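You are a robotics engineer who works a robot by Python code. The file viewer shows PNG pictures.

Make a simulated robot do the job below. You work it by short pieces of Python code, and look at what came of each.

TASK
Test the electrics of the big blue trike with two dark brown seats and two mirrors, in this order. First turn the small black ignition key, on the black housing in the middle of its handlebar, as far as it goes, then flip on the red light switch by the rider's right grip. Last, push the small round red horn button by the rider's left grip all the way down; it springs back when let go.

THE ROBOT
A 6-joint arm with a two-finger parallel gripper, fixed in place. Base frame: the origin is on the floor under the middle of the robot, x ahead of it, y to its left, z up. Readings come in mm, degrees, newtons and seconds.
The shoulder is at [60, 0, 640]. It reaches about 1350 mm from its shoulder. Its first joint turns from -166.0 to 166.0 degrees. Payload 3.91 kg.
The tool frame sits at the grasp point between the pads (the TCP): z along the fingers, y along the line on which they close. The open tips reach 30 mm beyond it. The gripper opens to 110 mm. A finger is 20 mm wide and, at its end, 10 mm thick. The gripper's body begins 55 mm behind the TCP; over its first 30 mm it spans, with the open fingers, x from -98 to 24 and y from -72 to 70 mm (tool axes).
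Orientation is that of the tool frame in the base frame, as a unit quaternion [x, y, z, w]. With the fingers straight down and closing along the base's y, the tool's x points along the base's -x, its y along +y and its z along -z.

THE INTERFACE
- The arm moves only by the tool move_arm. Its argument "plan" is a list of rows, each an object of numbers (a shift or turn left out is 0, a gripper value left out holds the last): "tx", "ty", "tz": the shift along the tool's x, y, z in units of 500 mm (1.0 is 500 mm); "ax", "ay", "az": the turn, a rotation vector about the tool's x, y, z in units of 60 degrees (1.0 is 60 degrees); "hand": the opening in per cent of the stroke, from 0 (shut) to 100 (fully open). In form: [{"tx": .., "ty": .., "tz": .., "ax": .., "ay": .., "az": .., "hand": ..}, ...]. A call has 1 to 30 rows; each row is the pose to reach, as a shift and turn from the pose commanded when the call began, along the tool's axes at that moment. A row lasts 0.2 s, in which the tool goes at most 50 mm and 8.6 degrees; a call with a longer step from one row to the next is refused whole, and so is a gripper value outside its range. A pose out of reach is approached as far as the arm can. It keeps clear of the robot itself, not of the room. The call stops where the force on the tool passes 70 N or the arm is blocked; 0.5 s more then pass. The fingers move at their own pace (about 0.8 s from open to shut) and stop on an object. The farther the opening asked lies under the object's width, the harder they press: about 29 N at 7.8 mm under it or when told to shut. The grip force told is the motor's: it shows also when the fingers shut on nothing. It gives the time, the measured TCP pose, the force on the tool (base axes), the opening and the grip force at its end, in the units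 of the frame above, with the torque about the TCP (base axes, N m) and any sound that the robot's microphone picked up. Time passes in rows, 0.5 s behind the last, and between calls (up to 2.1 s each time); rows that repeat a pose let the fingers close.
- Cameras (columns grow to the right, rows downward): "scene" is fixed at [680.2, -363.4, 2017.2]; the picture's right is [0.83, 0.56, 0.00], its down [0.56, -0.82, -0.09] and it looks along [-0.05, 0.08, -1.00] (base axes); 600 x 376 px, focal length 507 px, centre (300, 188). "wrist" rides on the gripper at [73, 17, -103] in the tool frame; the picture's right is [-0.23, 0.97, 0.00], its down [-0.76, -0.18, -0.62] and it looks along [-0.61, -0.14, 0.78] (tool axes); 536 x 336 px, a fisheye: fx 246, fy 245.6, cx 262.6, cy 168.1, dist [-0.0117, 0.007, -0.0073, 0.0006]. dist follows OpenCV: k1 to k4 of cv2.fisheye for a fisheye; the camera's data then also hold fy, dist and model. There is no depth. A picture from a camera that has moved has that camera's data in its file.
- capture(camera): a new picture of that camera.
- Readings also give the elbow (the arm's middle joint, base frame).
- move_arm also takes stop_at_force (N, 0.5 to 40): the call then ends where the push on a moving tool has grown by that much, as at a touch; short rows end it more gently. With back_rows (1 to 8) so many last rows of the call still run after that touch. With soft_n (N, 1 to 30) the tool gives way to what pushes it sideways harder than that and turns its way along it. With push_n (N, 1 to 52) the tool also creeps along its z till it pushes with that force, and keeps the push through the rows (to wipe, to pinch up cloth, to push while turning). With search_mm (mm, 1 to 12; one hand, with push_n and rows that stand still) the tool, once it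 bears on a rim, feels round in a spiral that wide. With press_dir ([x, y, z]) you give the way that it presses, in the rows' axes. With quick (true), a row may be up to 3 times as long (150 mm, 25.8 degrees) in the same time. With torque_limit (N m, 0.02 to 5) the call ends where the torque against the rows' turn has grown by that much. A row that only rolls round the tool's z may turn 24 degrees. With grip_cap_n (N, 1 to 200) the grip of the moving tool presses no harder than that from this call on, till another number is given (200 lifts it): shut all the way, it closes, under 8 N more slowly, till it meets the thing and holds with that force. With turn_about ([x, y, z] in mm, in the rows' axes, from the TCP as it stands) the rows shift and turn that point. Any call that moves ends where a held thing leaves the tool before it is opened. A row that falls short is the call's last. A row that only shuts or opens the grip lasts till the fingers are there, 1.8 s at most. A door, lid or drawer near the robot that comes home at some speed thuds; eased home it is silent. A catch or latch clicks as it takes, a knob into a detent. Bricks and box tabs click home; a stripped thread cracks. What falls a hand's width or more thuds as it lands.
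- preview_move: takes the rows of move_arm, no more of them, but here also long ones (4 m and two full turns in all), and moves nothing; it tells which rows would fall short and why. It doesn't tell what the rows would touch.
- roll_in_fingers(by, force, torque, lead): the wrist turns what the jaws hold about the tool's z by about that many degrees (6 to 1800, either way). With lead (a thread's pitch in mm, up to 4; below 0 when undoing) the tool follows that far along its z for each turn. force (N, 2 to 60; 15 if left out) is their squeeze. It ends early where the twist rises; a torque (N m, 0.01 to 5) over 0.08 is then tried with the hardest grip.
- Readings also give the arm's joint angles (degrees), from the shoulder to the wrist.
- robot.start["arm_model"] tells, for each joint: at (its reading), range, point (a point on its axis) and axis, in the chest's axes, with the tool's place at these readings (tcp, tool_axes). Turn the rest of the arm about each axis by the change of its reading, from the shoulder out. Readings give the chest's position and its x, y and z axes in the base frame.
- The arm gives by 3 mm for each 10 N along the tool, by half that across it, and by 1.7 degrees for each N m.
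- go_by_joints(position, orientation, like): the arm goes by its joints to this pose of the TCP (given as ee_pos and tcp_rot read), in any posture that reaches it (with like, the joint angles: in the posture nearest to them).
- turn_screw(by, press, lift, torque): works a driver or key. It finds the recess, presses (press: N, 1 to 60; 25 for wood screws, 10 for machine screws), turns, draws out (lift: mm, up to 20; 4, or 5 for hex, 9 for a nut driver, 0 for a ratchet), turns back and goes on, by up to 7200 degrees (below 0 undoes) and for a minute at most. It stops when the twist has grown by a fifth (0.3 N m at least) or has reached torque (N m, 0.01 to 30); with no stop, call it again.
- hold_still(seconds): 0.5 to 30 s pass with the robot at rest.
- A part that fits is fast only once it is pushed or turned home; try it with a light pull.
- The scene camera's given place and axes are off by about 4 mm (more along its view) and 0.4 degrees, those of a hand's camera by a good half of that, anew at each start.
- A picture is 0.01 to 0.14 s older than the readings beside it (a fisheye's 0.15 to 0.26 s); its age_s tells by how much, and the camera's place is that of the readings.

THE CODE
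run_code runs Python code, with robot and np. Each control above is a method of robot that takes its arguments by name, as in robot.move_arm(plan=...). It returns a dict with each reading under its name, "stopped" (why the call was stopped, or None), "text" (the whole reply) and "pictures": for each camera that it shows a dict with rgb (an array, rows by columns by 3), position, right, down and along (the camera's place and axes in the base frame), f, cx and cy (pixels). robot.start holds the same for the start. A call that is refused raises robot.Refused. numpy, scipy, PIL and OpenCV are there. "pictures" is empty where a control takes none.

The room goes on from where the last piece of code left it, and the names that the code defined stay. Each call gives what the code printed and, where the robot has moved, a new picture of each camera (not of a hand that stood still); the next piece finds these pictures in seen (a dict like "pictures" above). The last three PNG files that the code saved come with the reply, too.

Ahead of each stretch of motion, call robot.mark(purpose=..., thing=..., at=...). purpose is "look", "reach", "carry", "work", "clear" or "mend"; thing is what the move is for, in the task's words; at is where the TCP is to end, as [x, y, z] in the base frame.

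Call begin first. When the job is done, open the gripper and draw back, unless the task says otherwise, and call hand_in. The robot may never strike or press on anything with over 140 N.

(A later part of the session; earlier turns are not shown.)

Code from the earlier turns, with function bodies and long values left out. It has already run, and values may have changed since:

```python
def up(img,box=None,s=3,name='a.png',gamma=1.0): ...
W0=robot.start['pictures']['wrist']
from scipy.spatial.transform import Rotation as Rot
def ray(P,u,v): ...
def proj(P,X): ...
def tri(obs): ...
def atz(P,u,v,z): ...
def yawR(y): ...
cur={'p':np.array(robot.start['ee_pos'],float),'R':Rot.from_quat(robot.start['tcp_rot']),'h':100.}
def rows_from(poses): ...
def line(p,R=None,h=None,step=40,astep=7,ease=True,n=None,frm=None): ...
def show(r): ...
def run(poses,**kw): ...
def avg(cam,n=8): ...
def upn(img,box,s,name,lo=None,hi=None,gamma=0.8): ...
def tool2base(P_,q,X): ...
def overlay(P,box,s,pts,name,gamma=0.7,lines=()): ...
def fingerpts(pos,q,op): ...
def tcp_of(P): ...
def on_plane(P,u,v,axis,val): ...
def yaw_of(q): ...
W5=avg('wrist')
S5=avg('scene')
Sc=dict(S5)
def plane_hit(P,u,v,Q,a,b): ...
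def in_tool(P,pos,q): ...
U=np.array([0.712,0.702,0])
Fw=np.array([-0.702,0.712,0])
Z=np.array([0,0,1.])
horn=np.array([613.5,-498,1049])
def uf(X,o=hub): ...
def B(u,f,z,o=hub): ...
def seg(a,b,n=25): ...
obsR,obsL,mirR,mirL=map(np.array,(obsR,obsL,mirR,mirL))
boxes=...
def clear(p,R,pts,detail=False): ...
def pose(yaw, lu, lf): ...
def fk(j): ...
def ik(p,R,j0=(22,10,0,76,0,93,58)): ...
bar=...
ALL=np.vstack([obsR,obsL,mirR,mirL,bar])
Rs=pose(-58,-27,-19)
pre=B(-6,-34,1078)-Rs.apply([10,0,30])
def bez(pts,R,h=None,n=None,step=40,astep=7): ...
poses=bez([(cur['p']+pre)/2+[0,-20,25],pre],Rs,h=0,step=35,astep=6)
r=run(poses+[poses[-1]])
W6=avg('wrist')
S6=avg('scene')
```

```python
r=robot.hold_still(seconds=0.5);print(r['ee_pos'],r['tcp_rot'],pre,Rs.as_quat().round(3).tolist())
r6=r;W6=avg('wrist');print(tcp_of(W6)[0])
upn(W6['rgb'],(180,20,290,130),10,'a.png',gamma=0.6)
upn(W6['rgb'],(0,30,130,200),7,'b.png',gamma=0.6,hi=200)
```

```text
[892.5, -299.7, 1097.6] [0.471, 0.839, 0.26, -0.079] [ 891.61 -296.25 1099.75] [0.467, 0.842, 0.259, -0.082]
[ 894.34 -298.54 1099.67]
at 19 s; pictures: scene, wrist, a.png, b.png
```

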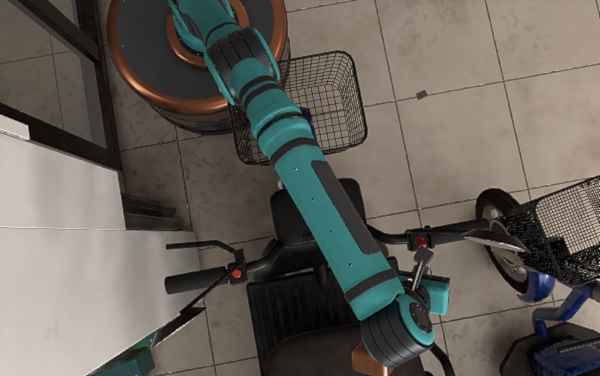

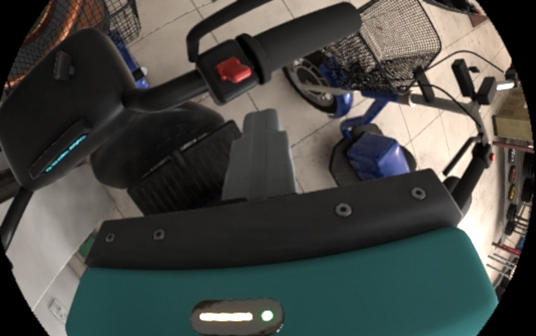

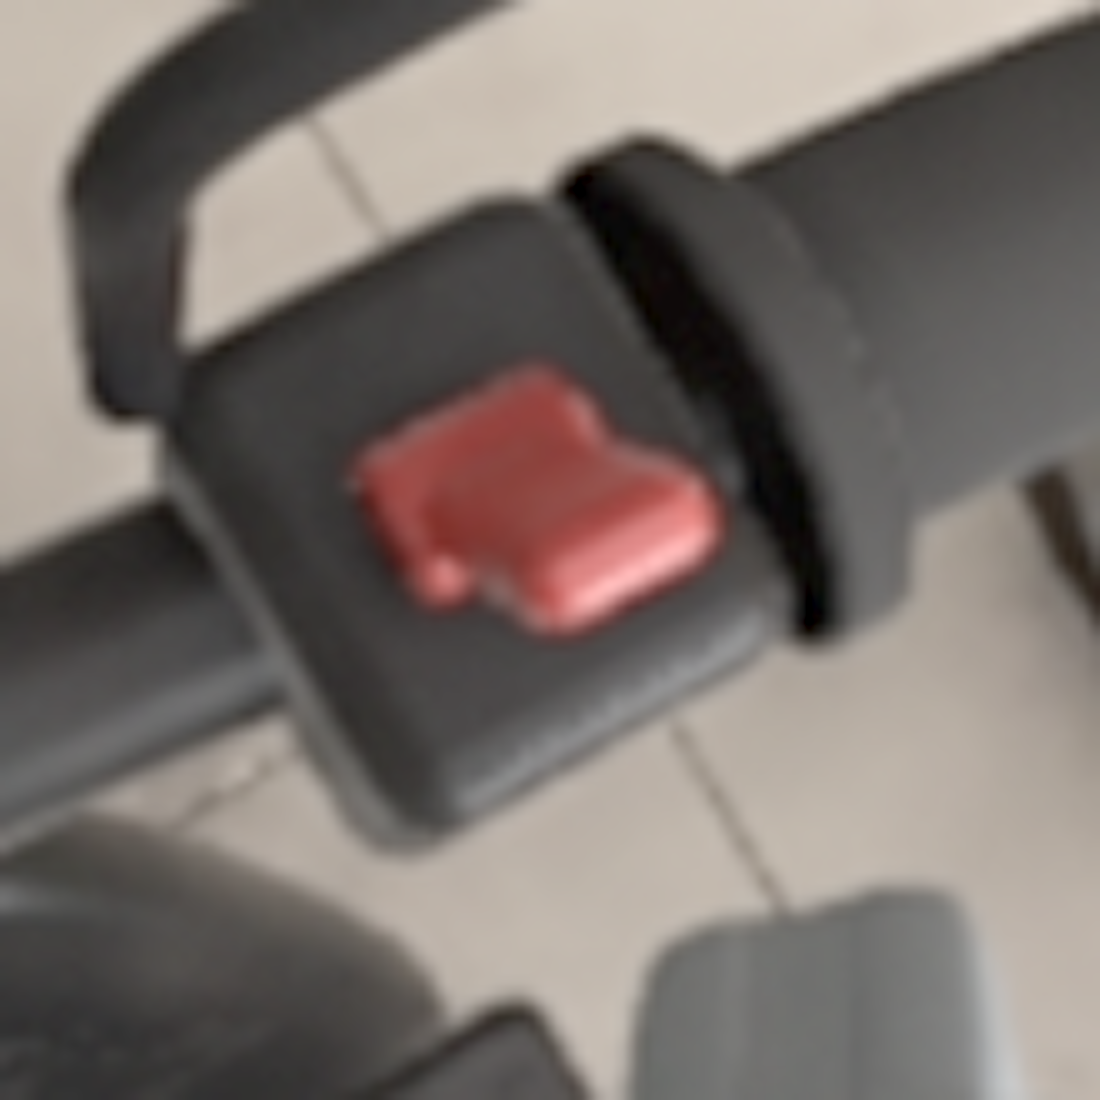

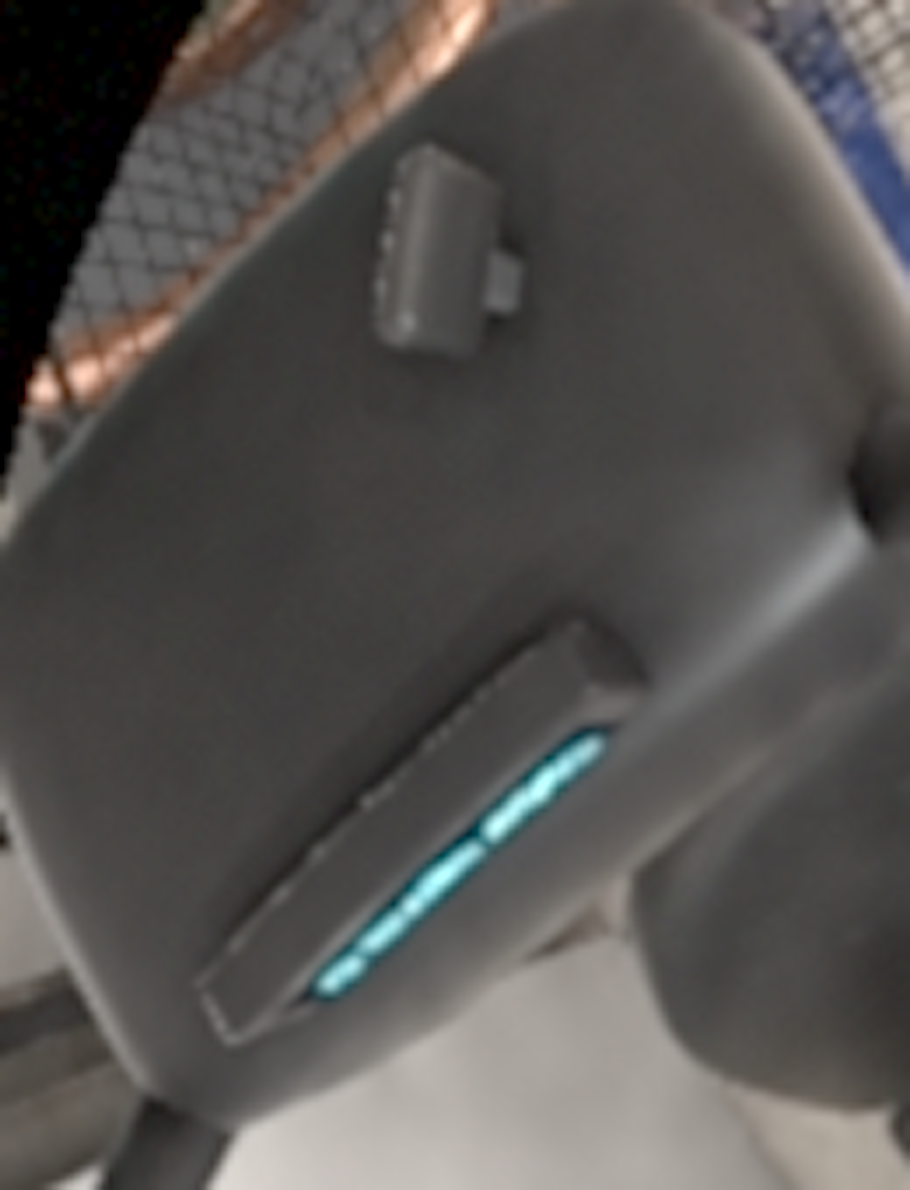

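```python
F=dict(tipO=[(W5,485,116.7),(W6,250,70)],hubO=[(W5,463.8,87.3),(W6,233.5,56.3)],hubI=[(W5,453.3,96.7),(W6,215.3,67)],
hFO=[(W5,462.7,67.8),(W6,231.5,41)],hRI=[(W5,450.5,121.2),(W6,222,102)],bend=[(W5,479,125),(W6,193,37)],st0=[(W5,435,90.6),(W6,193,59)])
for k,o in F.items():X,e=tri(o);print(k,X,uf(X),e)
for uv in[(235,79.5),(249.5,71.5),(242.5,75)]:print('tip at 1065',uf(atz(W6,*uv,1065)))
for uv in[(200,28),(215,20),(230,10),(245,2)]:
    print(uv,uf(plane_hit(W6,*uv,Sc,(407,231),(465,232))))
pT,RT=tcp_of(W6)
print('front edge (camera frame)',[uf(pT+RT.apply([12,y-0.7,31])) for y in(-10,0,10)])
print('front edge (reading)',[uf(np.array(r6['ee_pos'])+Rot.from_quat(r6['tcp_rot']).apply([10,y,30])) for y in(-10,0,10)])
print('rear edge (camera frame)',[uf(pT+RT.apply([-8,y-0.7,31])) for y in(-10,0,10)])
```

```text
tipO [ 880.08 -249.07 1065.97] [   4.6   -10.26 1065.97] [0.67 0.67]
hubO [ 869.1  -236.04 1043.49] [   5.94    6.73 1043.49] [0.5 0.5]
hubI [ 859.21 -246.31 1042.86] [  -8.32    6.36 1042.86] [0.9 0.9]
hFO [ 865.18 -222.17 1040.1 ] [  12.88   19.36 1040.1 ] [0.76 0.76]
hRI [ 870.73 -270.54 1036.96] [ -17.12  -18.98 1036.96] [0.01 0.01]
bend [ 842.02 -244.13 1090.97] [ -19.02   19.98 1090.97] [1.15 1.15]
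st0 [ 841.27 -243.91 1039.6 ] [ -19.4    20.67 1039.6 ] [0.52 0.52]
tip at 1065 [  -6.29  -10.93 1065.  ]
tip at 1065 [   4.77  -10.76 1065.  ]
tip at 1065 [  -0.49  -10.66 1065.  ]
(200, 28) [ -17.35   17.68 1105.12]
(215, 20) [ -10.41   16.21 1110.52]
(230, 10) [  -4.44   14.9  1118.67]
(245, 2) [   1.24   13.68 1124.4 ]
front edge (camera frame) [array([ -14.21,  -32.66, 1073.88]), array([  -5.33,  -35.49, 1077.51]), array([   3.54,  -38.32, 1081.14])]
front edge (reading) [array([ -16.42,  -34.48, 1072.19]), array([  -7.54,  -37.32, 1075.81]), array([   1.33,  -40.17, 1079.43])]
rear edge (camera frame) [array([ -16.97,  -50.98, 1066.35]), array([  -8.09,  -53.81, 1069.98]), array([   0.79,  -56.64, 1073.61])]
at 19 s; pictures: none, as the robot has not moved
```

```python
cur['p']=np.array(r6['ee_pos'],float);cur['R']=Rot.from_quat(r6['tcp_rot'])
e0=pT+RT.apply([12,-0.7,31])
def for_edge(u,f,z):return cur['p']+(B(u,f,z)-e0)
a=for_edge(-2.5,-24,1062);b=for_edge(-1.5,-16,1059);c=for_edge(-1.5,5.5,1059)
Rc=cur['R']
poses=line(a,n=2,ease=False)+[(b,Rc,None)]+line(c,n=6,ease=False,frm=(b,Rc,0))
print([round(clear(p,R,np.vstack([obsR,mirR]))) for p,R,_ in poses])
robot.mark(purpose='work',thing='red light switch',at=c.round(1).tolist())
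p_ref=cur['p'].copy()
r=run(poses,stop_at_force=12)
print('edge now',uf(e0+np.array(r['ee_pos'])-p_ref))
W7=avg('wrist',4);S7=avg('scene',4)
upn(W7['rgb'],(200,50,320,170),8,'a.png',gamma=0.6);up(S7['rgb'],(300,170,550,340),6,'b.png',0.6)
```

```text
[34, 33, 33, 29, 26, 22, 19, 15, 12]
t: 21.4
ee_pos: [867.5, -269.2, 1081.1]
tcp_rot: [0.471, 0.839, 0.26, -0.079]
ft_force: [8.4, -4.9, 0.0]
moment: [-0.11, -0.18, -0.13]
opening: 0.0
grip_force: 22.8
joint angles: [25.5, 29.0, 0.0, 52.7, 31.7, 103.7, 39.2]
elbow: [354.7, -139.1, 1136.6]
joints allow a turn about the tool's z of: [120.0, -190.0]
chest position: [64.2, -1.2, 638.7]
chest axes: [[1.0, -0.0002, -0.0055], [0.0002, 1.0, 0.0022], [0.0055, -0.0022, 1.0]]
heard: click
edge now [  -1.72    3.78 1061.01]
at 21 s; pictures: scene, wrist, a.png, b.png
```

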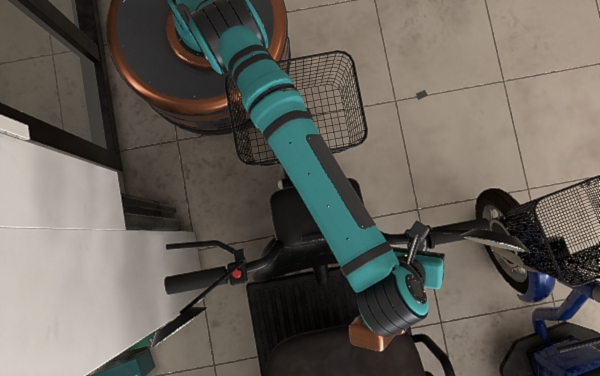

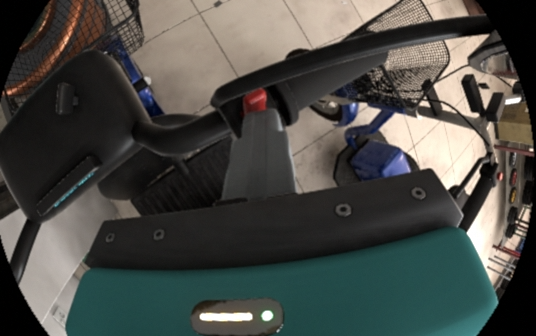

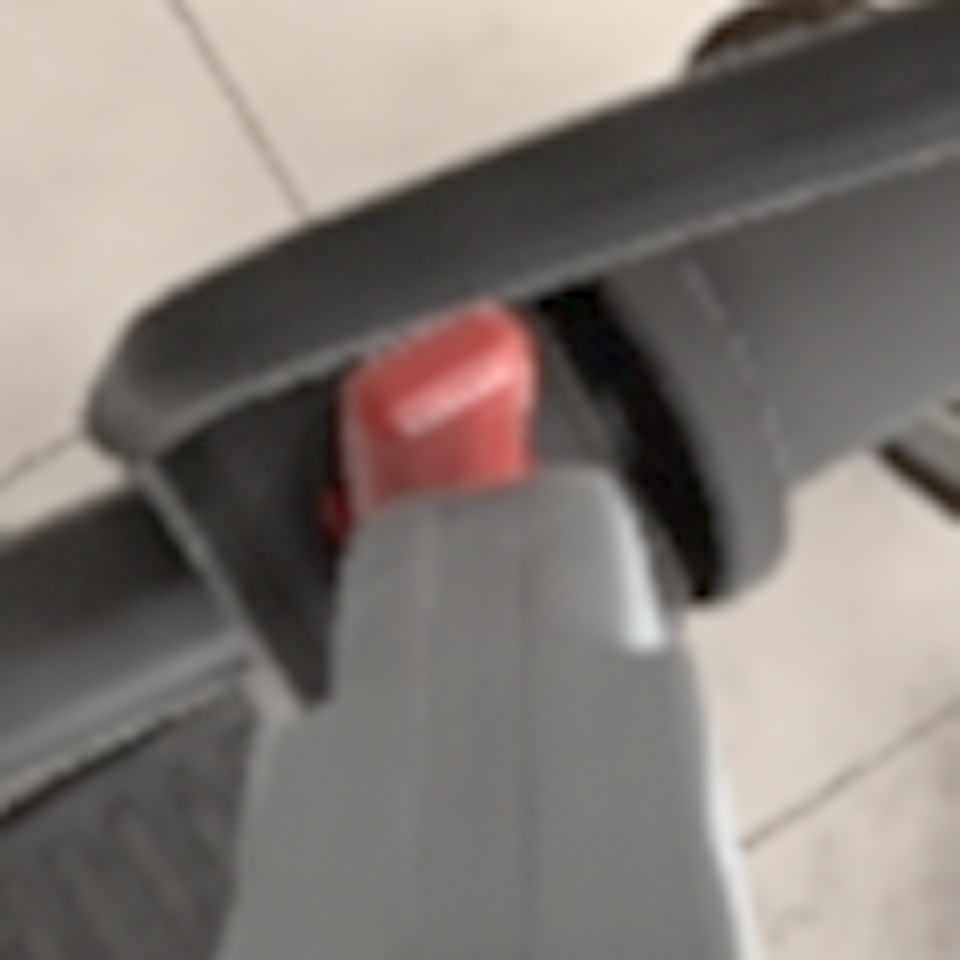

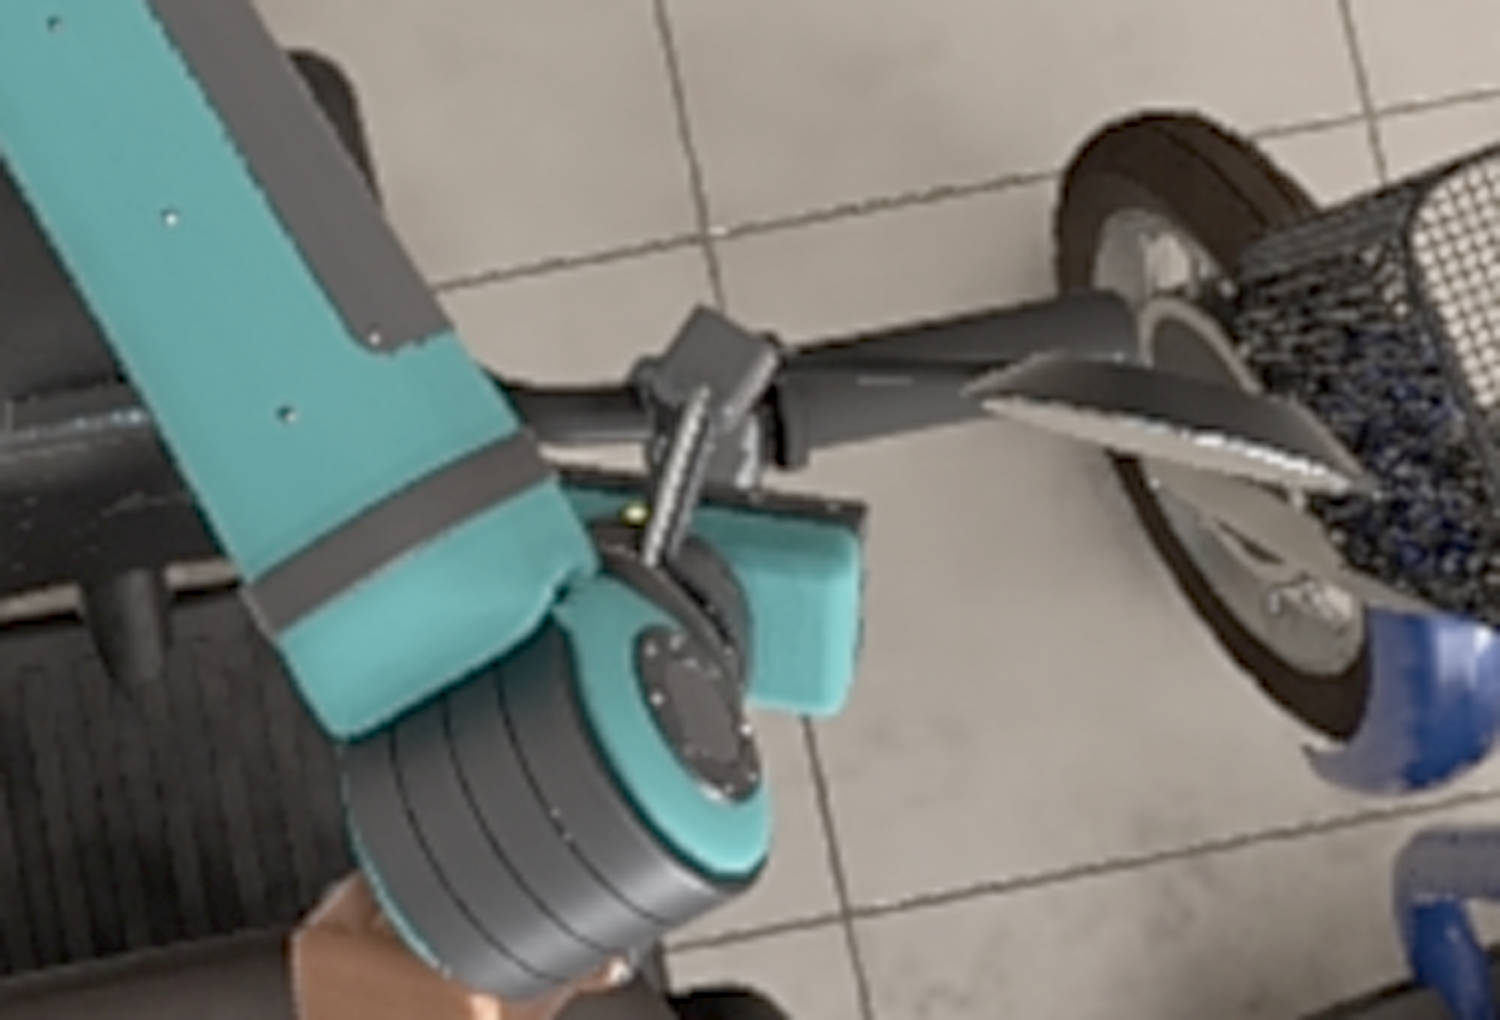

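```python
r7=r
horn=np.array([613.3,-499,1049])
obsL=np.array(seg(B(18,20,1035,horn),B(18,20,1089,horn))+seg(B(18,20,1089,horn),B(-77,-35,1183,horn),40))
obsR=np.array(seg(B(-19.4,20.5,1035),B(-19.4,20.5,1091))+seg(B(-19.4,20.5,1091),B(80,-3,1185),40))
tipP=np.array([[x,s*(5.5+5*np.sin(a)),25+5*np.cos(a)] for x in(-10,10) for s in(-1,1) for a in np.linspace(0,np.pi/2,7)])
def low(R):
    w=R.apply(tipP);z=w[:,2];wt=np.exp(-(z-z.min())/0.7);c=(w*wt[:,None]).sum(0)/wt.sum();c[2]=z.min();return c
boxes['cam']=([55,0,-125],[92,34,-85]);boxes['cbrk']=([20,-5,-150],[85,25,-100])
res=[]
for yaw in range(-60,41,10):
  for lu in(5,10,15,20,25,30,35):
    for lf in(-10,-15,-20):
      R=pose(yaw,lu,lf);p=B(-2,-3,1043,horn)-low(R)
      c1=min(clear(p+[0,0,dz],R,obsL) for dz in(0,7,15));c2=min(clear(p+[0,0,dz],R,mirL) for dz in(0,15))
      res.append((min(c1,c2*0.8),c1,c2,yaw,lu,lf))
res.sort(reverse=True)
for x in res[:28]:
    R=pose(*x[3:]);p=B(-2,-3,1060,horn)-low(R);print(np.round(x,1),ik(p,R).round(0))
```

```text
[  8.1   8.1  10.4 -10.   35.  -20. ] [ 34.  24.  62. -33. 116. -33.]
[  7.9   7.9  19.8   0.   35.  -20. ] [ 34.  24.  61. -33. 117. -43.]
[  7.    7.   27.3  10.   35.  -20. ] [ 34.  24.  61. -33. 117. -53.]
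[  6.9   6.9  14.1   0.   30.  -20. ] [ 35.  24.  60. -28. 117. -44.]
[  5.8   5.8  25.2  10.   35.  -15. ] [ 34.  23.  64. -33. 112. -52.]
[  5.8   5.8  16.4   0.   35.  -15. ] [ 34.  22.  64. -33. 112. -42.]
[  5.6   6.7   7.1 -30.   35.  -15. ] [ 34.  22.  65. -33. 112. -11.]
[  5.4   5.4   8.1   0.   25.  -20. ] [ 37.  24.  59. -23. 118. -44.]
[  5.3   6.6   6.6 -40.   35.  -20. ] [ 34.  24.  63. -33. 116.  -3.]
[  4.9   4.9   9.5   0.   30.  -15. ] [ 35.  23.  63. -28. 112. -42.]
[  4.8   4.8  20.5  10.   30.  -20. ] [ 35.  24.  60. -28. 117. -53.]
[  4.7   4.7   7.5 -20.   35.  -10. ] [ 33.  20.  67. -33. 108. -20.]
[  4.5   6.    5.7 -10.   35.  -15. ] [ 34.  22.  64. -33. 112. -32.]
[  4.5   4.5  18.3  10.   30.  -15. ] [ 35.  23.  63. -28. 112. -52.]
[  4.3   4.3  32.   20.   35.  -15. ] [ 34.  23.  64. -33. 112. -61.]
[  4.2   4.2   9.5 -30.   35.  -10. ] [ 33.  20.  67. -33. 107.  -9.]
[  4.1   4.1  10.4 -60.   35.  -10. ] [ 33.  21.  66. -33. 108.  20.]
[  4.1   4.1  30.8  20.   35.  -10. ] [ 34.  21.  66. -34. 108. -60.]
[  4.    7.5   5.  -10.   30.  -20. ] [ 35.  24.  60. -28. 117. -34.]
[  3.8   3.8  22.4  10.   35.  -10. ] [ 34.  21.  66. -34. 108. -50.]
[  3.6   3.6  12.7   0.   35.  -10. ] [ 34.  21.  66. -34. 108. -40.]
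[  3.6   3.6   7.9 -40.   35.  -15. ] [ 34.  22.  65. -33. 112.  -1.]
[  3.6   9.1   4.5 -30.   35.  -20. ] [ 34.  24.  62. -33. 116. -13.]
[  3.5   3.5   6.3 -50.   35.  -20. ] [ 34.  23.  63. -32. 116.   7.]
[  3.4   4.1   4.3   0.   25.  -15. ] [ 36.  23.  62. -24. 113. -42.]
[  3.3   6.7   4.1 -20.   35.  -15. ] [ 34.  22.  64. -33. 112. -21.]
[  3.1   3.1  15.   10.   30.  -10. ] [ 35.  21.  65. -29. 108. -50.]
[  3.    3.   33.4  20.   35.  -20. ] [ 34.  24.  62. -33. 116. -63.]
at 21 s; pictures: none, as the robot has not moved
```

```python
prof=[(y,30.) for y in np.arange(0,5.6,1.1)]+[(5.5+5*np.sin(a),25+5*np.cos(a)) for a in np.linspace(0.3,np.pi/2,5)]
tipS=np.array([[x,s*y,z] for x in np.linspace(-10,10,11) for s in(-1,1) for y,z in prof])
def seat(R,du,df,rad=8):
    # TCP height at which the tip face rests on the button's top, and how far the lowest corner hangs under it
    w=R.apply(tipS);c=R.apply([0,0,30]);p=B(du,df,0,horn)-np.r_[c[:2],0]
    m=np.linalg.norm((w+p)[:,:2]-horn[:2],axis=1)<rad
    if m.sum()<6:return None
    zc=w[m,2].min();p[2]=horn[2]-zc
    return p,zc-w[:,2].min(),m.sum()
res=[]
for yaw in range(-30,41,10):
  for lu in(0,5,10,15,20,25):
    for lf in(-8,-12,-15):
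      R=pose(yaw,lu,lf)
      for du,df in[(0,-6),(0,-9),(3,-8),(-3,-8),(-5,-6)]:
        s=seat(R,du,df)
        if s is None or s[1]>2.6:continue
        p=s[0]
        c1=min(clear(p+[0,0,dz],R,obsL) for dz in(-6,0,10))-4.5;c2=min(clear(p+[0,0,dz],R,mirL) for dz in(-6,10))
        res.append((min(c1,c2*0.6),c1,c2,yaw,lu,lf,du,df,s[1],s[2]))
res.sort(reverse=True)
for x in res[:20]:
    R=pose(*x[3:6]);p=seat(R,*x[6:8])[0];print(np.round(x,1).tolist(),ik(p+[0,0,15],R).round(0),{k:round(v) for k,v in clear(p,R,np.vstack([obsL,mirL]),True).items() if v<40})
```

```text
[7.2, 7.2, 12.6, 0.0, 25.0, -12.0, -3.0, -8.0, 2.6, 79.0] [ 36.  22.  62. -24. 110. -41.] {'tip': 20, 'finger': 15, 'body': 13, 'wrist': 25}
[7.0, 7.0, 21.9, 10.0, 25.0, -15.0, -3.0, -8.0, 1.9, 75.0] [ 36.  24.  60. -24. 114. -52.] {'tip': 22, 'finger': 15, 'body': 23, 'wrist': 36, 'cbrk': 38}
[6.6, 6.6, 15.3, 10.0, 20.0, -15.0, -3.0, -8.0, 2.0, 72.0] [ 37.  24.  59. -19. 114. -52.] {'tip': 23, 'finger': 14, 'body': 18, 'wrist': 24, 'cam': 35, 'cbrk': 30}
[6.1, 6.1, 24.0, 20.0, 25.0, -15.0, -3.0, -8.0, 1.7, 76.0] [ 36.  24.  60. -24. 114. -62.] {'tip': 22, 'finger': 14, 'body': 30, 'cam': 28, 'cbrk': 24}
[6.1, 6.8, 10.1, 0.0, 20.0, -15.0, 0.0, -6.0, 2.4, 96.0] [ 37.  23.  60. -19. 114. -42.] {'tip': 19, 'finger': 14, 'body': 12, 'wrist': 18}
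[5.9, 5.9, 15.5, 20.0, 20.0, -15.0, -3.0, -8.0, 2.4, 72.0] [ 37.  24.  59. -19. 114. -62.] {'tip': 23, 'finger': 14, 'body': 24, 'wrist': 28, 'cam': 22, 'cbrk': 15}
[5.7, 6.0, 9.6, 30.0, 25.0, -15.0, -3.0, -8.0, 2.1, 77.0] [ 36.  24.  60. -24. 114. -72.] {'tip': 22, 'finger': 14, 'body': 34, 'cam': 13, 'cbrk': 10}
[5.7, 5.7, 20.3, 10.0, 25.0, -12.0, -3.0, -8.0, 1.8, 75.0] [ 36.  22.  62. -24. 111. -51.] {'tip': 21, 'finger': 13, 'body': 21, 'wrist': 32}
[5.6, 5.6, 12.4, 0.0, 25.0, -15.0, -5.0, -6.0, 0.9, 83.0] [ 36.  23.  60. -24. 113. -42.] {'tip': 20, 'finger': 14, 'body': 12, 'wrist': 25}
[5.6, 5.6, 16.7, 10.0, 20.0, -15.0, 0.0, -6.0, 2.6, 97.0] [ 37.  23.  60. -19. 114. -52.] {'tip': 21, 'finger': 13, 'body': 20, 'wrist': 25, 'cam': 39, 'cbrk': 33}
[5.6, 8.0, 9.3, 0.0, 20.0, -15.0, -3.0, -8.0, 2.4, 78.0] [ 37.  24.  59. -19. 114. -42.] {'tip': 23, 'finger': 16, 'body': 11, 'wrist': 17}
[5.6, 6.1, 9.3, 10.0, 15.0, -15.0, -3.0, -8.0, 2.4, 71.0] [ 38.  24.  59. -14. 114. -52.] {'tip': 24, 'finger': 14, 'body': 13, 'wrist': 12, 'cam': 27, 'cbrk': 20}
[5.3, 5.4, 8.9, 0.0, 25.0, -8.0, -3.0, -8.0, 2.3, 79.0] [ 35.  21.  64. -24. 106. -40.] {'tip': 19, 'finger': 12, 'body': 9, 'wrist': 25}
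[5.1, 5.1, 27.2, 20.0, 25.0, -15.0, 0.0, -6.0, 2.3, 97.0] [ 36.  23.  60. -23. 114. -62.] {'tip': 20, 'finger': 13, 'body': 32, 'cam': 32, 'cbrk': 27}
[5.1, 5.4, 8.5, 0.0, 20.0, -12.0, 0.0, -6.0, 2.3, 96.0] [ 37.  22.  61. -19. 111. -41.] {'tip': 18, 'finger': 13, 'body': 9, 'wrist': 13}
[5.0, 5.0, 13.4, 10.0, 20.0, -12.0, -3.0, -8.0, 1.7, 73.0] [ 37.  22.  61. -19. 111. -51.] {'tip': 22, 'finger': 12, 'body': 15, 'wrist': 20, 'cbrk': 37}
[5.0, 5.0, 10.6, 10.0, 15.0, -15.0, 0.0, -6.0, 2.6, 97.0] [ 38.  23.  59. -14. 114. -52.] {'tip': 21, 'finger': 13, 'body': 14, 'wrist': 13, 'cam': 30, 'cbrk': 24}
[4.7, 4.7, 26.2, 20.0, 25.0, -12.0, -3.0, -8.0, 1.1, 77.0] [ 36.  22.  62. -24. 111. -61.] {'tip': 21, 'finger': 12, 'body': 28, 'wrist': 39, 'cam': 36, 'cbrk': 31}
[4.6, 6.5, 7.7, 0.0, 20.0, -12.0, -3.0, -8.0, 2.3, 79.0] [ 37.  22.  61. -19. 111. -41.] {'tip': 22, 'finger': 14, 'body': 8, 'wrist': 12}
[4.5, 4.5, 16.2, 30.0, 25.0, -12.0, -3.0, -8.0, 1.7, 76.0] [ 36.  22.  62. -24. 111. -71.] {'tip': 22, 'finger': 12, 'body': 33, 'cam': 20, 'cbrk': 16}
at 21 s; pictures: none, as the robot has not moved
```

```python
def set_open(op):
    for k in list(boxes):
        if k.startswith(('tip','finger')):del boxes[k]
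    h=op/2
    boxes['tipO']=([-10,-h-11,1],[10,-h,30]);boxes['fingerO']=([-11,-h-17,-55],[11,-h,1])
    boxes['tipI']=([-10,h,1],[10,h+11,30]);boxes['fingerI']=([-11,h,-55],[11,h+17,1])
def seat1(R,du,df,op,rad=8):
    T=np.array([[x,-(op/2+y),z] for x in np.linspace(-10,10,11) for y,z in prof])
    w=R.apply(T);c=R.apply([0,-(op/2+4),30]);p=B(du,df,0,horn)-np.r_[c[:2],0]
    m=np.linalg.norm((w+p)[:,:2]-horn[:2],axis=1)<rad
    if m.sum()<6:return None
    zc=w[m,2].min();p[2]=horn[2]-zc
    return p,zc-w[:,2].min(),m.sum()
barL=np.array(seg(B(20,0,1030,horn),B(60,0,1030,horn))+seg(B(60,0,1030,horn),B(110,35,1000,horn)))
res=[]
for op in(70,105):
 set_open(op)
 for yaw in range(-45,11,10):
  for lu in(-5,0,5,10):
    for lf in(-5,-10,-14):
      R=pose(yaw,lu,lf)
      for du,df in[(0,-6),(0,-8),(3,-7),(-2,-7)]:
        s=seat1(R,du,df,op)
        if s is None or s[1]>2.4:continue
        p=s[0]
        c1=min(clear(p+[0,0,dz],R,obsL) for dz in(-6,0,10))-4.5;c2=min(clear(p+[0,0,dz],R,mirL) for dz in(-6,10));c3=clear(p+[0,0,-6],R,barL)
        res.append((min(c1,c2*0.6,c3),c1,c2,c3,op,yaw,lu,lf,du,df,s[1],s[2]))
res.sort(reverse=True)
for x in res[:14]:
    set_open(x[4]);R=pose(*x[5:8]);p=seat1(R,*x[8:10],x[4])[0];print(np.round(x,1).tolist(),ik(p+[0,0,15],R).round(0),{k:round(v) for k,v in clear(p,R,np.vstack([obsL,mirL]),True).items() if v<40})
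```

```text
[11.1, 11.6, 18.5, 17.6, 105.0, 5.0, 10.0, -14.0, 0.0, -6.0, 2.0, 45.0] [ 37.  19.  65.  -8. 111. -43.] {'body': 18, 'wrist': 28, 'tipO': 27, 'fingerO': 19}
[10.6, 10.6, 29.7, 21.6, 105.0, -35.0, 10.0, -14.0, 0.0, -6.0, 2.3, 64.0] [ 36.  22.  61.  -8. 112.  -3.] {'body': 20, 'tipO': 22, 'fingerO': 18}
[10.3, 10.3, 22.9, 18.6, 105.0, -5.0, 10.0, -14.0, 0.0, -6.0, 2.4, 45.0] [ 36.  19.  64.  -8. 111. -33.] {'body': 16, 'wrist': 38, 'tipO': 26, 'fingerO': 19}
[9.8, 11.0, 16.3, 19.3, 105.0, 5.0, 10.0, -14.0, -2.0, -7.0, 2.0, 32.0] [ 37.  19.  65.  -8. 111. -44.] {'body': 16, 'wrist': 26, 'tipO': 28, 'fingerO': 19}
[9.6, 9.6, 28.9, 21.1, 105.0, -25.0, 10.0, -14.0, 0.0, -6.0, 2.3, 55.0] [ 36.  21.  62.  -8. 112. -13.] {'body': 18, 'tipO': 23, 'fingerO': 19}
[9.3, 9.3, 21.9, 18.6, 105.0, 5.0, 10.0, -10.0, 0.0, -8.0, 2.0, 32.0] [ 36.  17.  68.  -9. 107. -43.] {'body': 16, 'wrist': 37, 'tipO': 27, 'fingerO': 17}
[9.3, 9.3, 33.7, 19.2, 105.0, -35.0, 10.0, -10.0, 3.0, -7.0, 2.4, 59.0] [ 35.  21.  63.  -8. 108.  -2.] {'body': 22, 'tipO': 21, 'fingerO': 16}
[9.2, 9.2, 27.1, 23.0, 105.0, -45.0, 10.0, -14.0, -2.0, -7.0, 2.4, 55.0] [ 36.  24.  59.  -8. 112.   7.] {'body': 22, 'tipO': 23, 'fingerO': 16}
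[9.2, 9.2, 30.5, 21.8, 105.0, -35.0, 10.0, -10.0, 0.0, -8.0, 2.1, 52.0] [ 35.  21.  63.  -8. 108.  -2.] {'body': 20, 'tipO': 24, 'fingerO': 16}
[8.9, 8.9, 26.8, 20.0, 105.0, -15.0, 10.0, -14.0, 0.0, -6.0, 2.3, 50.0] [ 36.  20.  63.  -8. 112. -23.] {'body': 16, 'tipO': 25, 'fingerO': 19}
[8.8, 8.8, 29.1, 21.3, 105.0, -45.0, 10.0, -14.0, 0.0, -6.0, 2.4, 65.0] [ 36.  23.  60.  -8. 112.   7.] {'body': 23, 'tipO': 21, 'fingerO': 16}
[8.5, 8.5, 31.2, 21.2, 105.0, -25.0, 10.0, -10.0, 0.0, -6.0, 1.8, 57.0] [ 35.  20.  65.  -8. 107. -12.] {'body': 17, 'tipO': 23, 'fingerO': 16}
[8.3, 8.3, 26.7, 22.9, 105.0, -25.0, 10.0, -14.0, -2.0, -7.0, 2.3, 40.0] [ 36.  21.  62.  -8. 112. -13.] {'body': 16, 'tipO': 26, 'fingerO': 19}
[8.3, 8.3, 23.4, 17.8, 105.0, 5.0, 10.0, -10.0, 0.0, -6.0, 1.5, 45.0] [ 36.  17.  68.  -9. 107. -43.] {'body': 15, 'wrist': 38, 'tipO': 26, 'fingerO': 15}
at 21 s; pictures: none, as the robot has not moved
```

```python
OP=110;set_open(OP)
Rh=pose(-35,10,-13)
ph,hang,_=seat1(Rh,0,-6,OP);print(ph,hang)
preh=ph+22*Z-14*Fw+6*U
print(ik(preh,Rh).round(1),ik(ph,Rh).round(1))
p0_,R0_=cur['p'].copy(),cur['R']
back=p0_-34*Fw+18*Z-8*U
P=[p0_,p0_-70*Fw+35*Z,preh-55*Fw+40*U+30*Z,preh]
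def at(s):
    q=list(P)
    while len(q)>1:q=[a+(b-a)*s for a,b in zip(q,q[1:])]
    return q[0]
sm=lambda t:(lambda x:x*x*(3-2*x))(min(max(t,0),1))
rv=(R0_.inv()*Rh).as_rotvec();N=16;poses=[]
for i in range(1,N+1):
    s=sm(i/N);sr=sm((i/N-0.15)/0.8)
    poses.append((at(s),R0_*Rot.from_rotvec(sr*rv),0 if i<7 else 100))
lever=np.array(seg(B(-1,0,1043),B(-1,11,1066),6));btn=np.array([horn])
barR=np.array(seg(B(-50,0,1035),B(130,0,1035))+seg(B(-50,0,1035),B(-110,30,1000)))
pp=(p0_,R0_)
for p,R,h in poses:
    set_open(0 if h==0 else 110)
    print(p.round(0),'step',round(np.linalg.norm(p-pp[0])),round(np.degrees((pp[1].inv()*R).magnitude()),1),h,'R',round(clear(p,R,np.vstack([obsR,mirR]))),'L',round(clear(p,R,np.vstack([obsL,mirL]))),'bar',round(clear(p,R,np.vstack([barL,barR,btn]))),'lever',round(clear(p,R,lever)),'j6',ik(p,R)[4].round(0));pp=(p,R)
print(robot.preview_move(plan=rows_from(poses))['text'])
```

```text
[ 658.59 -455.96 1071.21] 2.128013336491385
[ 35.1  23.9  57.8  -7.9 112.7  -2.3] [ 35.4  21.6  63.6  -7.8 109.2  -2. ]
[ 868. -270. 1080.] step 3 0.0 0 R 17 L 209 bar 17 lever 6 j6 104.0
[ 872. -275. 1083.] step 7 0.0 0 R 23 L 212 bar 22 lever 13 j6 104.0
[ 875. -284. 1088.] step 11 0.3 0 R 31 L 215 bar 29 lever 24 j6 106.0
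[ 874. -298. 1094.] step 15 1.5 0 R 42 L 217 bar 38 lever 38 j6 108.0
[ 869. -316. 1099.] step 20 2.6 0 R 55 L 213 bar 48 lever 54 j6 112.0
[ 856. -338. 1104.] step 26 3.5 0 R 70 L 199 bar 61 lever 76 j6 115.0
[ 837. -363. 1108.] step 31 4.1 100 R 74 L 177 bar 80 lever 78 j6 118.0
[ 813. -388. 1111.] step 35 4.6 100 R 86 L 148 bar 82 lever 96 j6 120.0
[ 786. -411. 1111.] step 36 4.8 100 R 108 L 117 bar 88 lever 122 j6 121.0
[ 758. -431. 1110.] step 34 4.7 100 R 135 L 89 bar 68 lever 151 j6 121.0
[ 733. -446. 1108.] step 30 4.4 100 R 158 L 65 bar 61 lever 177 j6 119.0
[ 711. -456. 1104.] step 24 3.9 100 R 176 L 50 bar 53 lever 196 j6 117.0
[ 694. -461. 1101.] step 18 3.2 100 R 190 L 40 bar 41 lever 209 j6 116.0
[ 682. -462. 1097.] step 13 2.2 100 R 197 L 32 bar 34 lever 216 j6 114.0
[ 675. -462. 1094.] step 7 1.0 100 R 200 L 27 bar 30 lever 220 j6 113.0
[ 673. -462. 1093.] step 3 0.0 100 R 201 L 26 bar 28 lever 221 j6 113.0
would fall short: row 7, 8, 9, 10, 11, 12, 13 (row 7: joint 5 at its end (1 is at the shoulder); short by 31.0 mm and 4.0 degrees; another posture of the arm reaches the last pose)
at 21 s; pictures: scene, wrist
```

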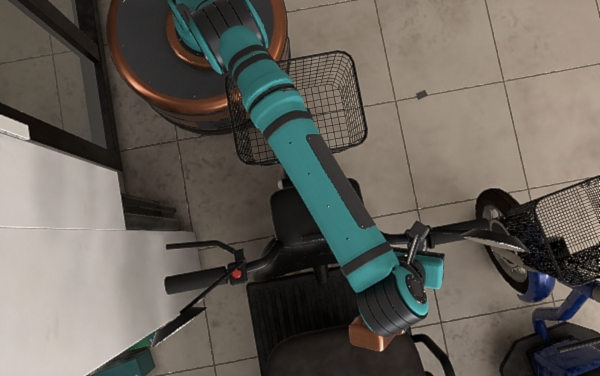

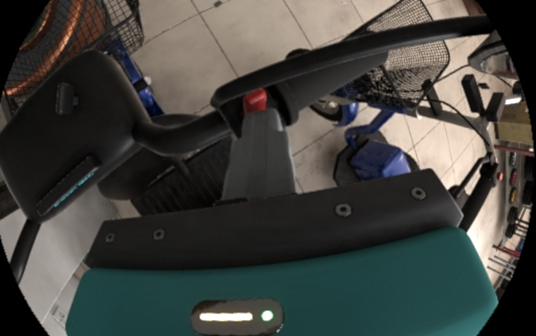

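```python
Rh=pose(-35,10,-12.5)
ph,hang,_=seat1(Rh,0,-6,OP);preh=ph+20*Z-10*Fw+5*U
P=[p0_,p0_-60*Fw+28*Z-8*U,preh-25*Fw+55*U+25*Z,preh]
dR=R0_*pose(-58,-27,-19).inv()
N=15;poses=[]
for i in range(1,N+1):
    s=sm(i/N);sr=sm((i/N-0.12)/0.85)
    R=Rot.from_rotvec(dR.as_rotvec()*(1-sr))*pose(-58+23*sr,-27+37*sr,-19+6.5*sr+7*np.sin(np.pi*sr)**0.8 if 0<sr<1 else -19+6.5*sr)
    poses.append((at(s),R,0 if i<7 else 100))
pp=(p0_,R0_)
for p,R,h in poses:
    set_open(0 if h==0 else 110)
    print(p.round(0),'step',round(np.linalg.norm(p-pp[0])),round(np.degrees((pp[1].inv()*R).magnitude()),1),h,'R',round(clear(p,R,np.vstack([obsR,mirR]))),'L',round(clear(p,R,np.vstack([obsL,mirL]))),'bar',round(clear(p,R,np.vstack([barL,barR,btn]))),'lever',round(clear(p,R,lever)),'j6',ik(p,R)[4].round(0));pp=(p,R)
print(robot.preview_move(plan=rows_from(poses))['text'])
```

```text
[ 868. -270. 1080.] step 3 0.0 0 R 17 L 209 bar 16 lever 6 j6 104.0
[ 870. -275. 1083.] step 7 0.1 0 R 22 L 211 bar 21 lever 13 j6 104.0
[ 871. -285. 1087.] step 11 1.3 0 R 30 L 213 bar 28 lever 24 j6 105.0
[ 868. -299. 1092.] step 15 2.7 0 R 41 L 212 bar 35 lever 37 j6 106.0
[ 858. -317. 1097.] step 21 3.7 0 R 53 L 201 bar 43 lever 54 j6 107.0
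[ 840. -339. 1101.] step 28 4.5 0 R 71 L 185 bar 56 lever 79 j6 107.0
[ 816. -362. 1104.] step 33 4.9 100 R 65 L 158 bar 66 lever 73 j6 108.0
[ 788. -386. 1106.] step 37 5.1 100 R 85 L 125 bar 72 lever 98 j6 108.0
[ 759. -407. 1106.] step 36 5.0 100 R 114 L 92 bar 65 lever 129 j6 109.0
[ 732. -426. 1104.] step 33 4.8 100 R 140 L 65 bar 50 lever 161 j6 109.0
[ 708. -440. 1101.] step 28 4.4 100 R 165 L 43 bar 48 lever 184 j6 110.0
[ 690. -450. 1098.] step 21 3.7 100 R 183 L 33 bar 36 lever 202 j6 110.0
[ 678. -456. 1095.] step 14 2.9 100 R 194 L 26 bar 29 lever 213 j6 111.0
[ 671. -459. 1092.] step 8 1.7 100 R 199 L 23 bar 26 lever 219 j6 112.0
[ 669. -459. 1091.] step 3 0.3 100 R 201 L 22 bar 24 lever 221 j6 112.0
every row is in reach
at 21 s; pictures: scene, wrist
```

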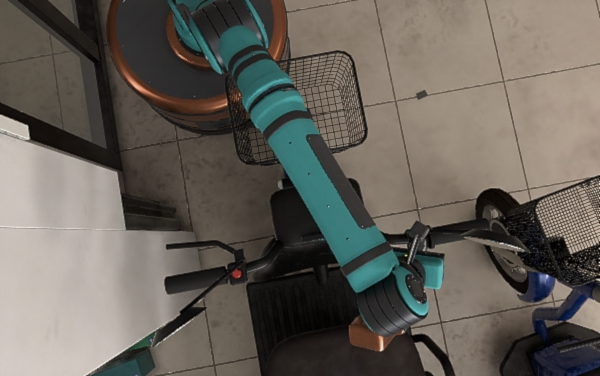

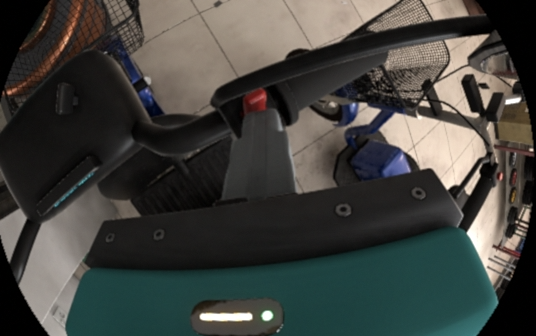

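```python
robot.mark(purpose='reach',thing='red horn button',at=preh.round(1).tolist())
r=run(poses+[poses[-1]]*2)
r8=r;W8=avg('wrist');S8=avg('scene')
up(W8['rgb'],None,2.8,'a.png',0.6);up(S8['rgb'],(140,170,460,360),5,'b.png',0.6)
upn(W8['rgb'],(110,50,230,170),9,'c.png',gamma=0.6)
print(preh,tcp_of(W8)[0],proj(W8,horn))
```

```text
t: 25.0
ee_pos: [668.6, -459.8, 1093.7]
tcp_rot: [0.294, 0.946, -0.024, -0.137]
ft_force: [-0.2, 0.1, -0.6]
mean force: [0.12, 0.13, -0.21]
moment: [0.0, -0.01, -0.03]
opening: 110.2
grip_force: 0.0
joint angles: [35.1, 22.8, 0.0, 58.7, -8.0, 112.4, -2.6]
elbow: [282.0, -156.1, 1169.9]
joints allow a turn about the tool's z of: [140.0, -140.0]
chest position: [62.7, -1.3, 639.4]
chest axes: [[1.0, 0.0, -0.0041], [0.0, 1.0, 0.0023], [0.0041, -0.0023, 1.0]]
[ 669.01 -459.41 1091.15] [ 668.61 -456.69 1093.7 ] [184.63 118.  ]
at 25 s; pictures: scene, wrist, a.png, b.png, c.png
```

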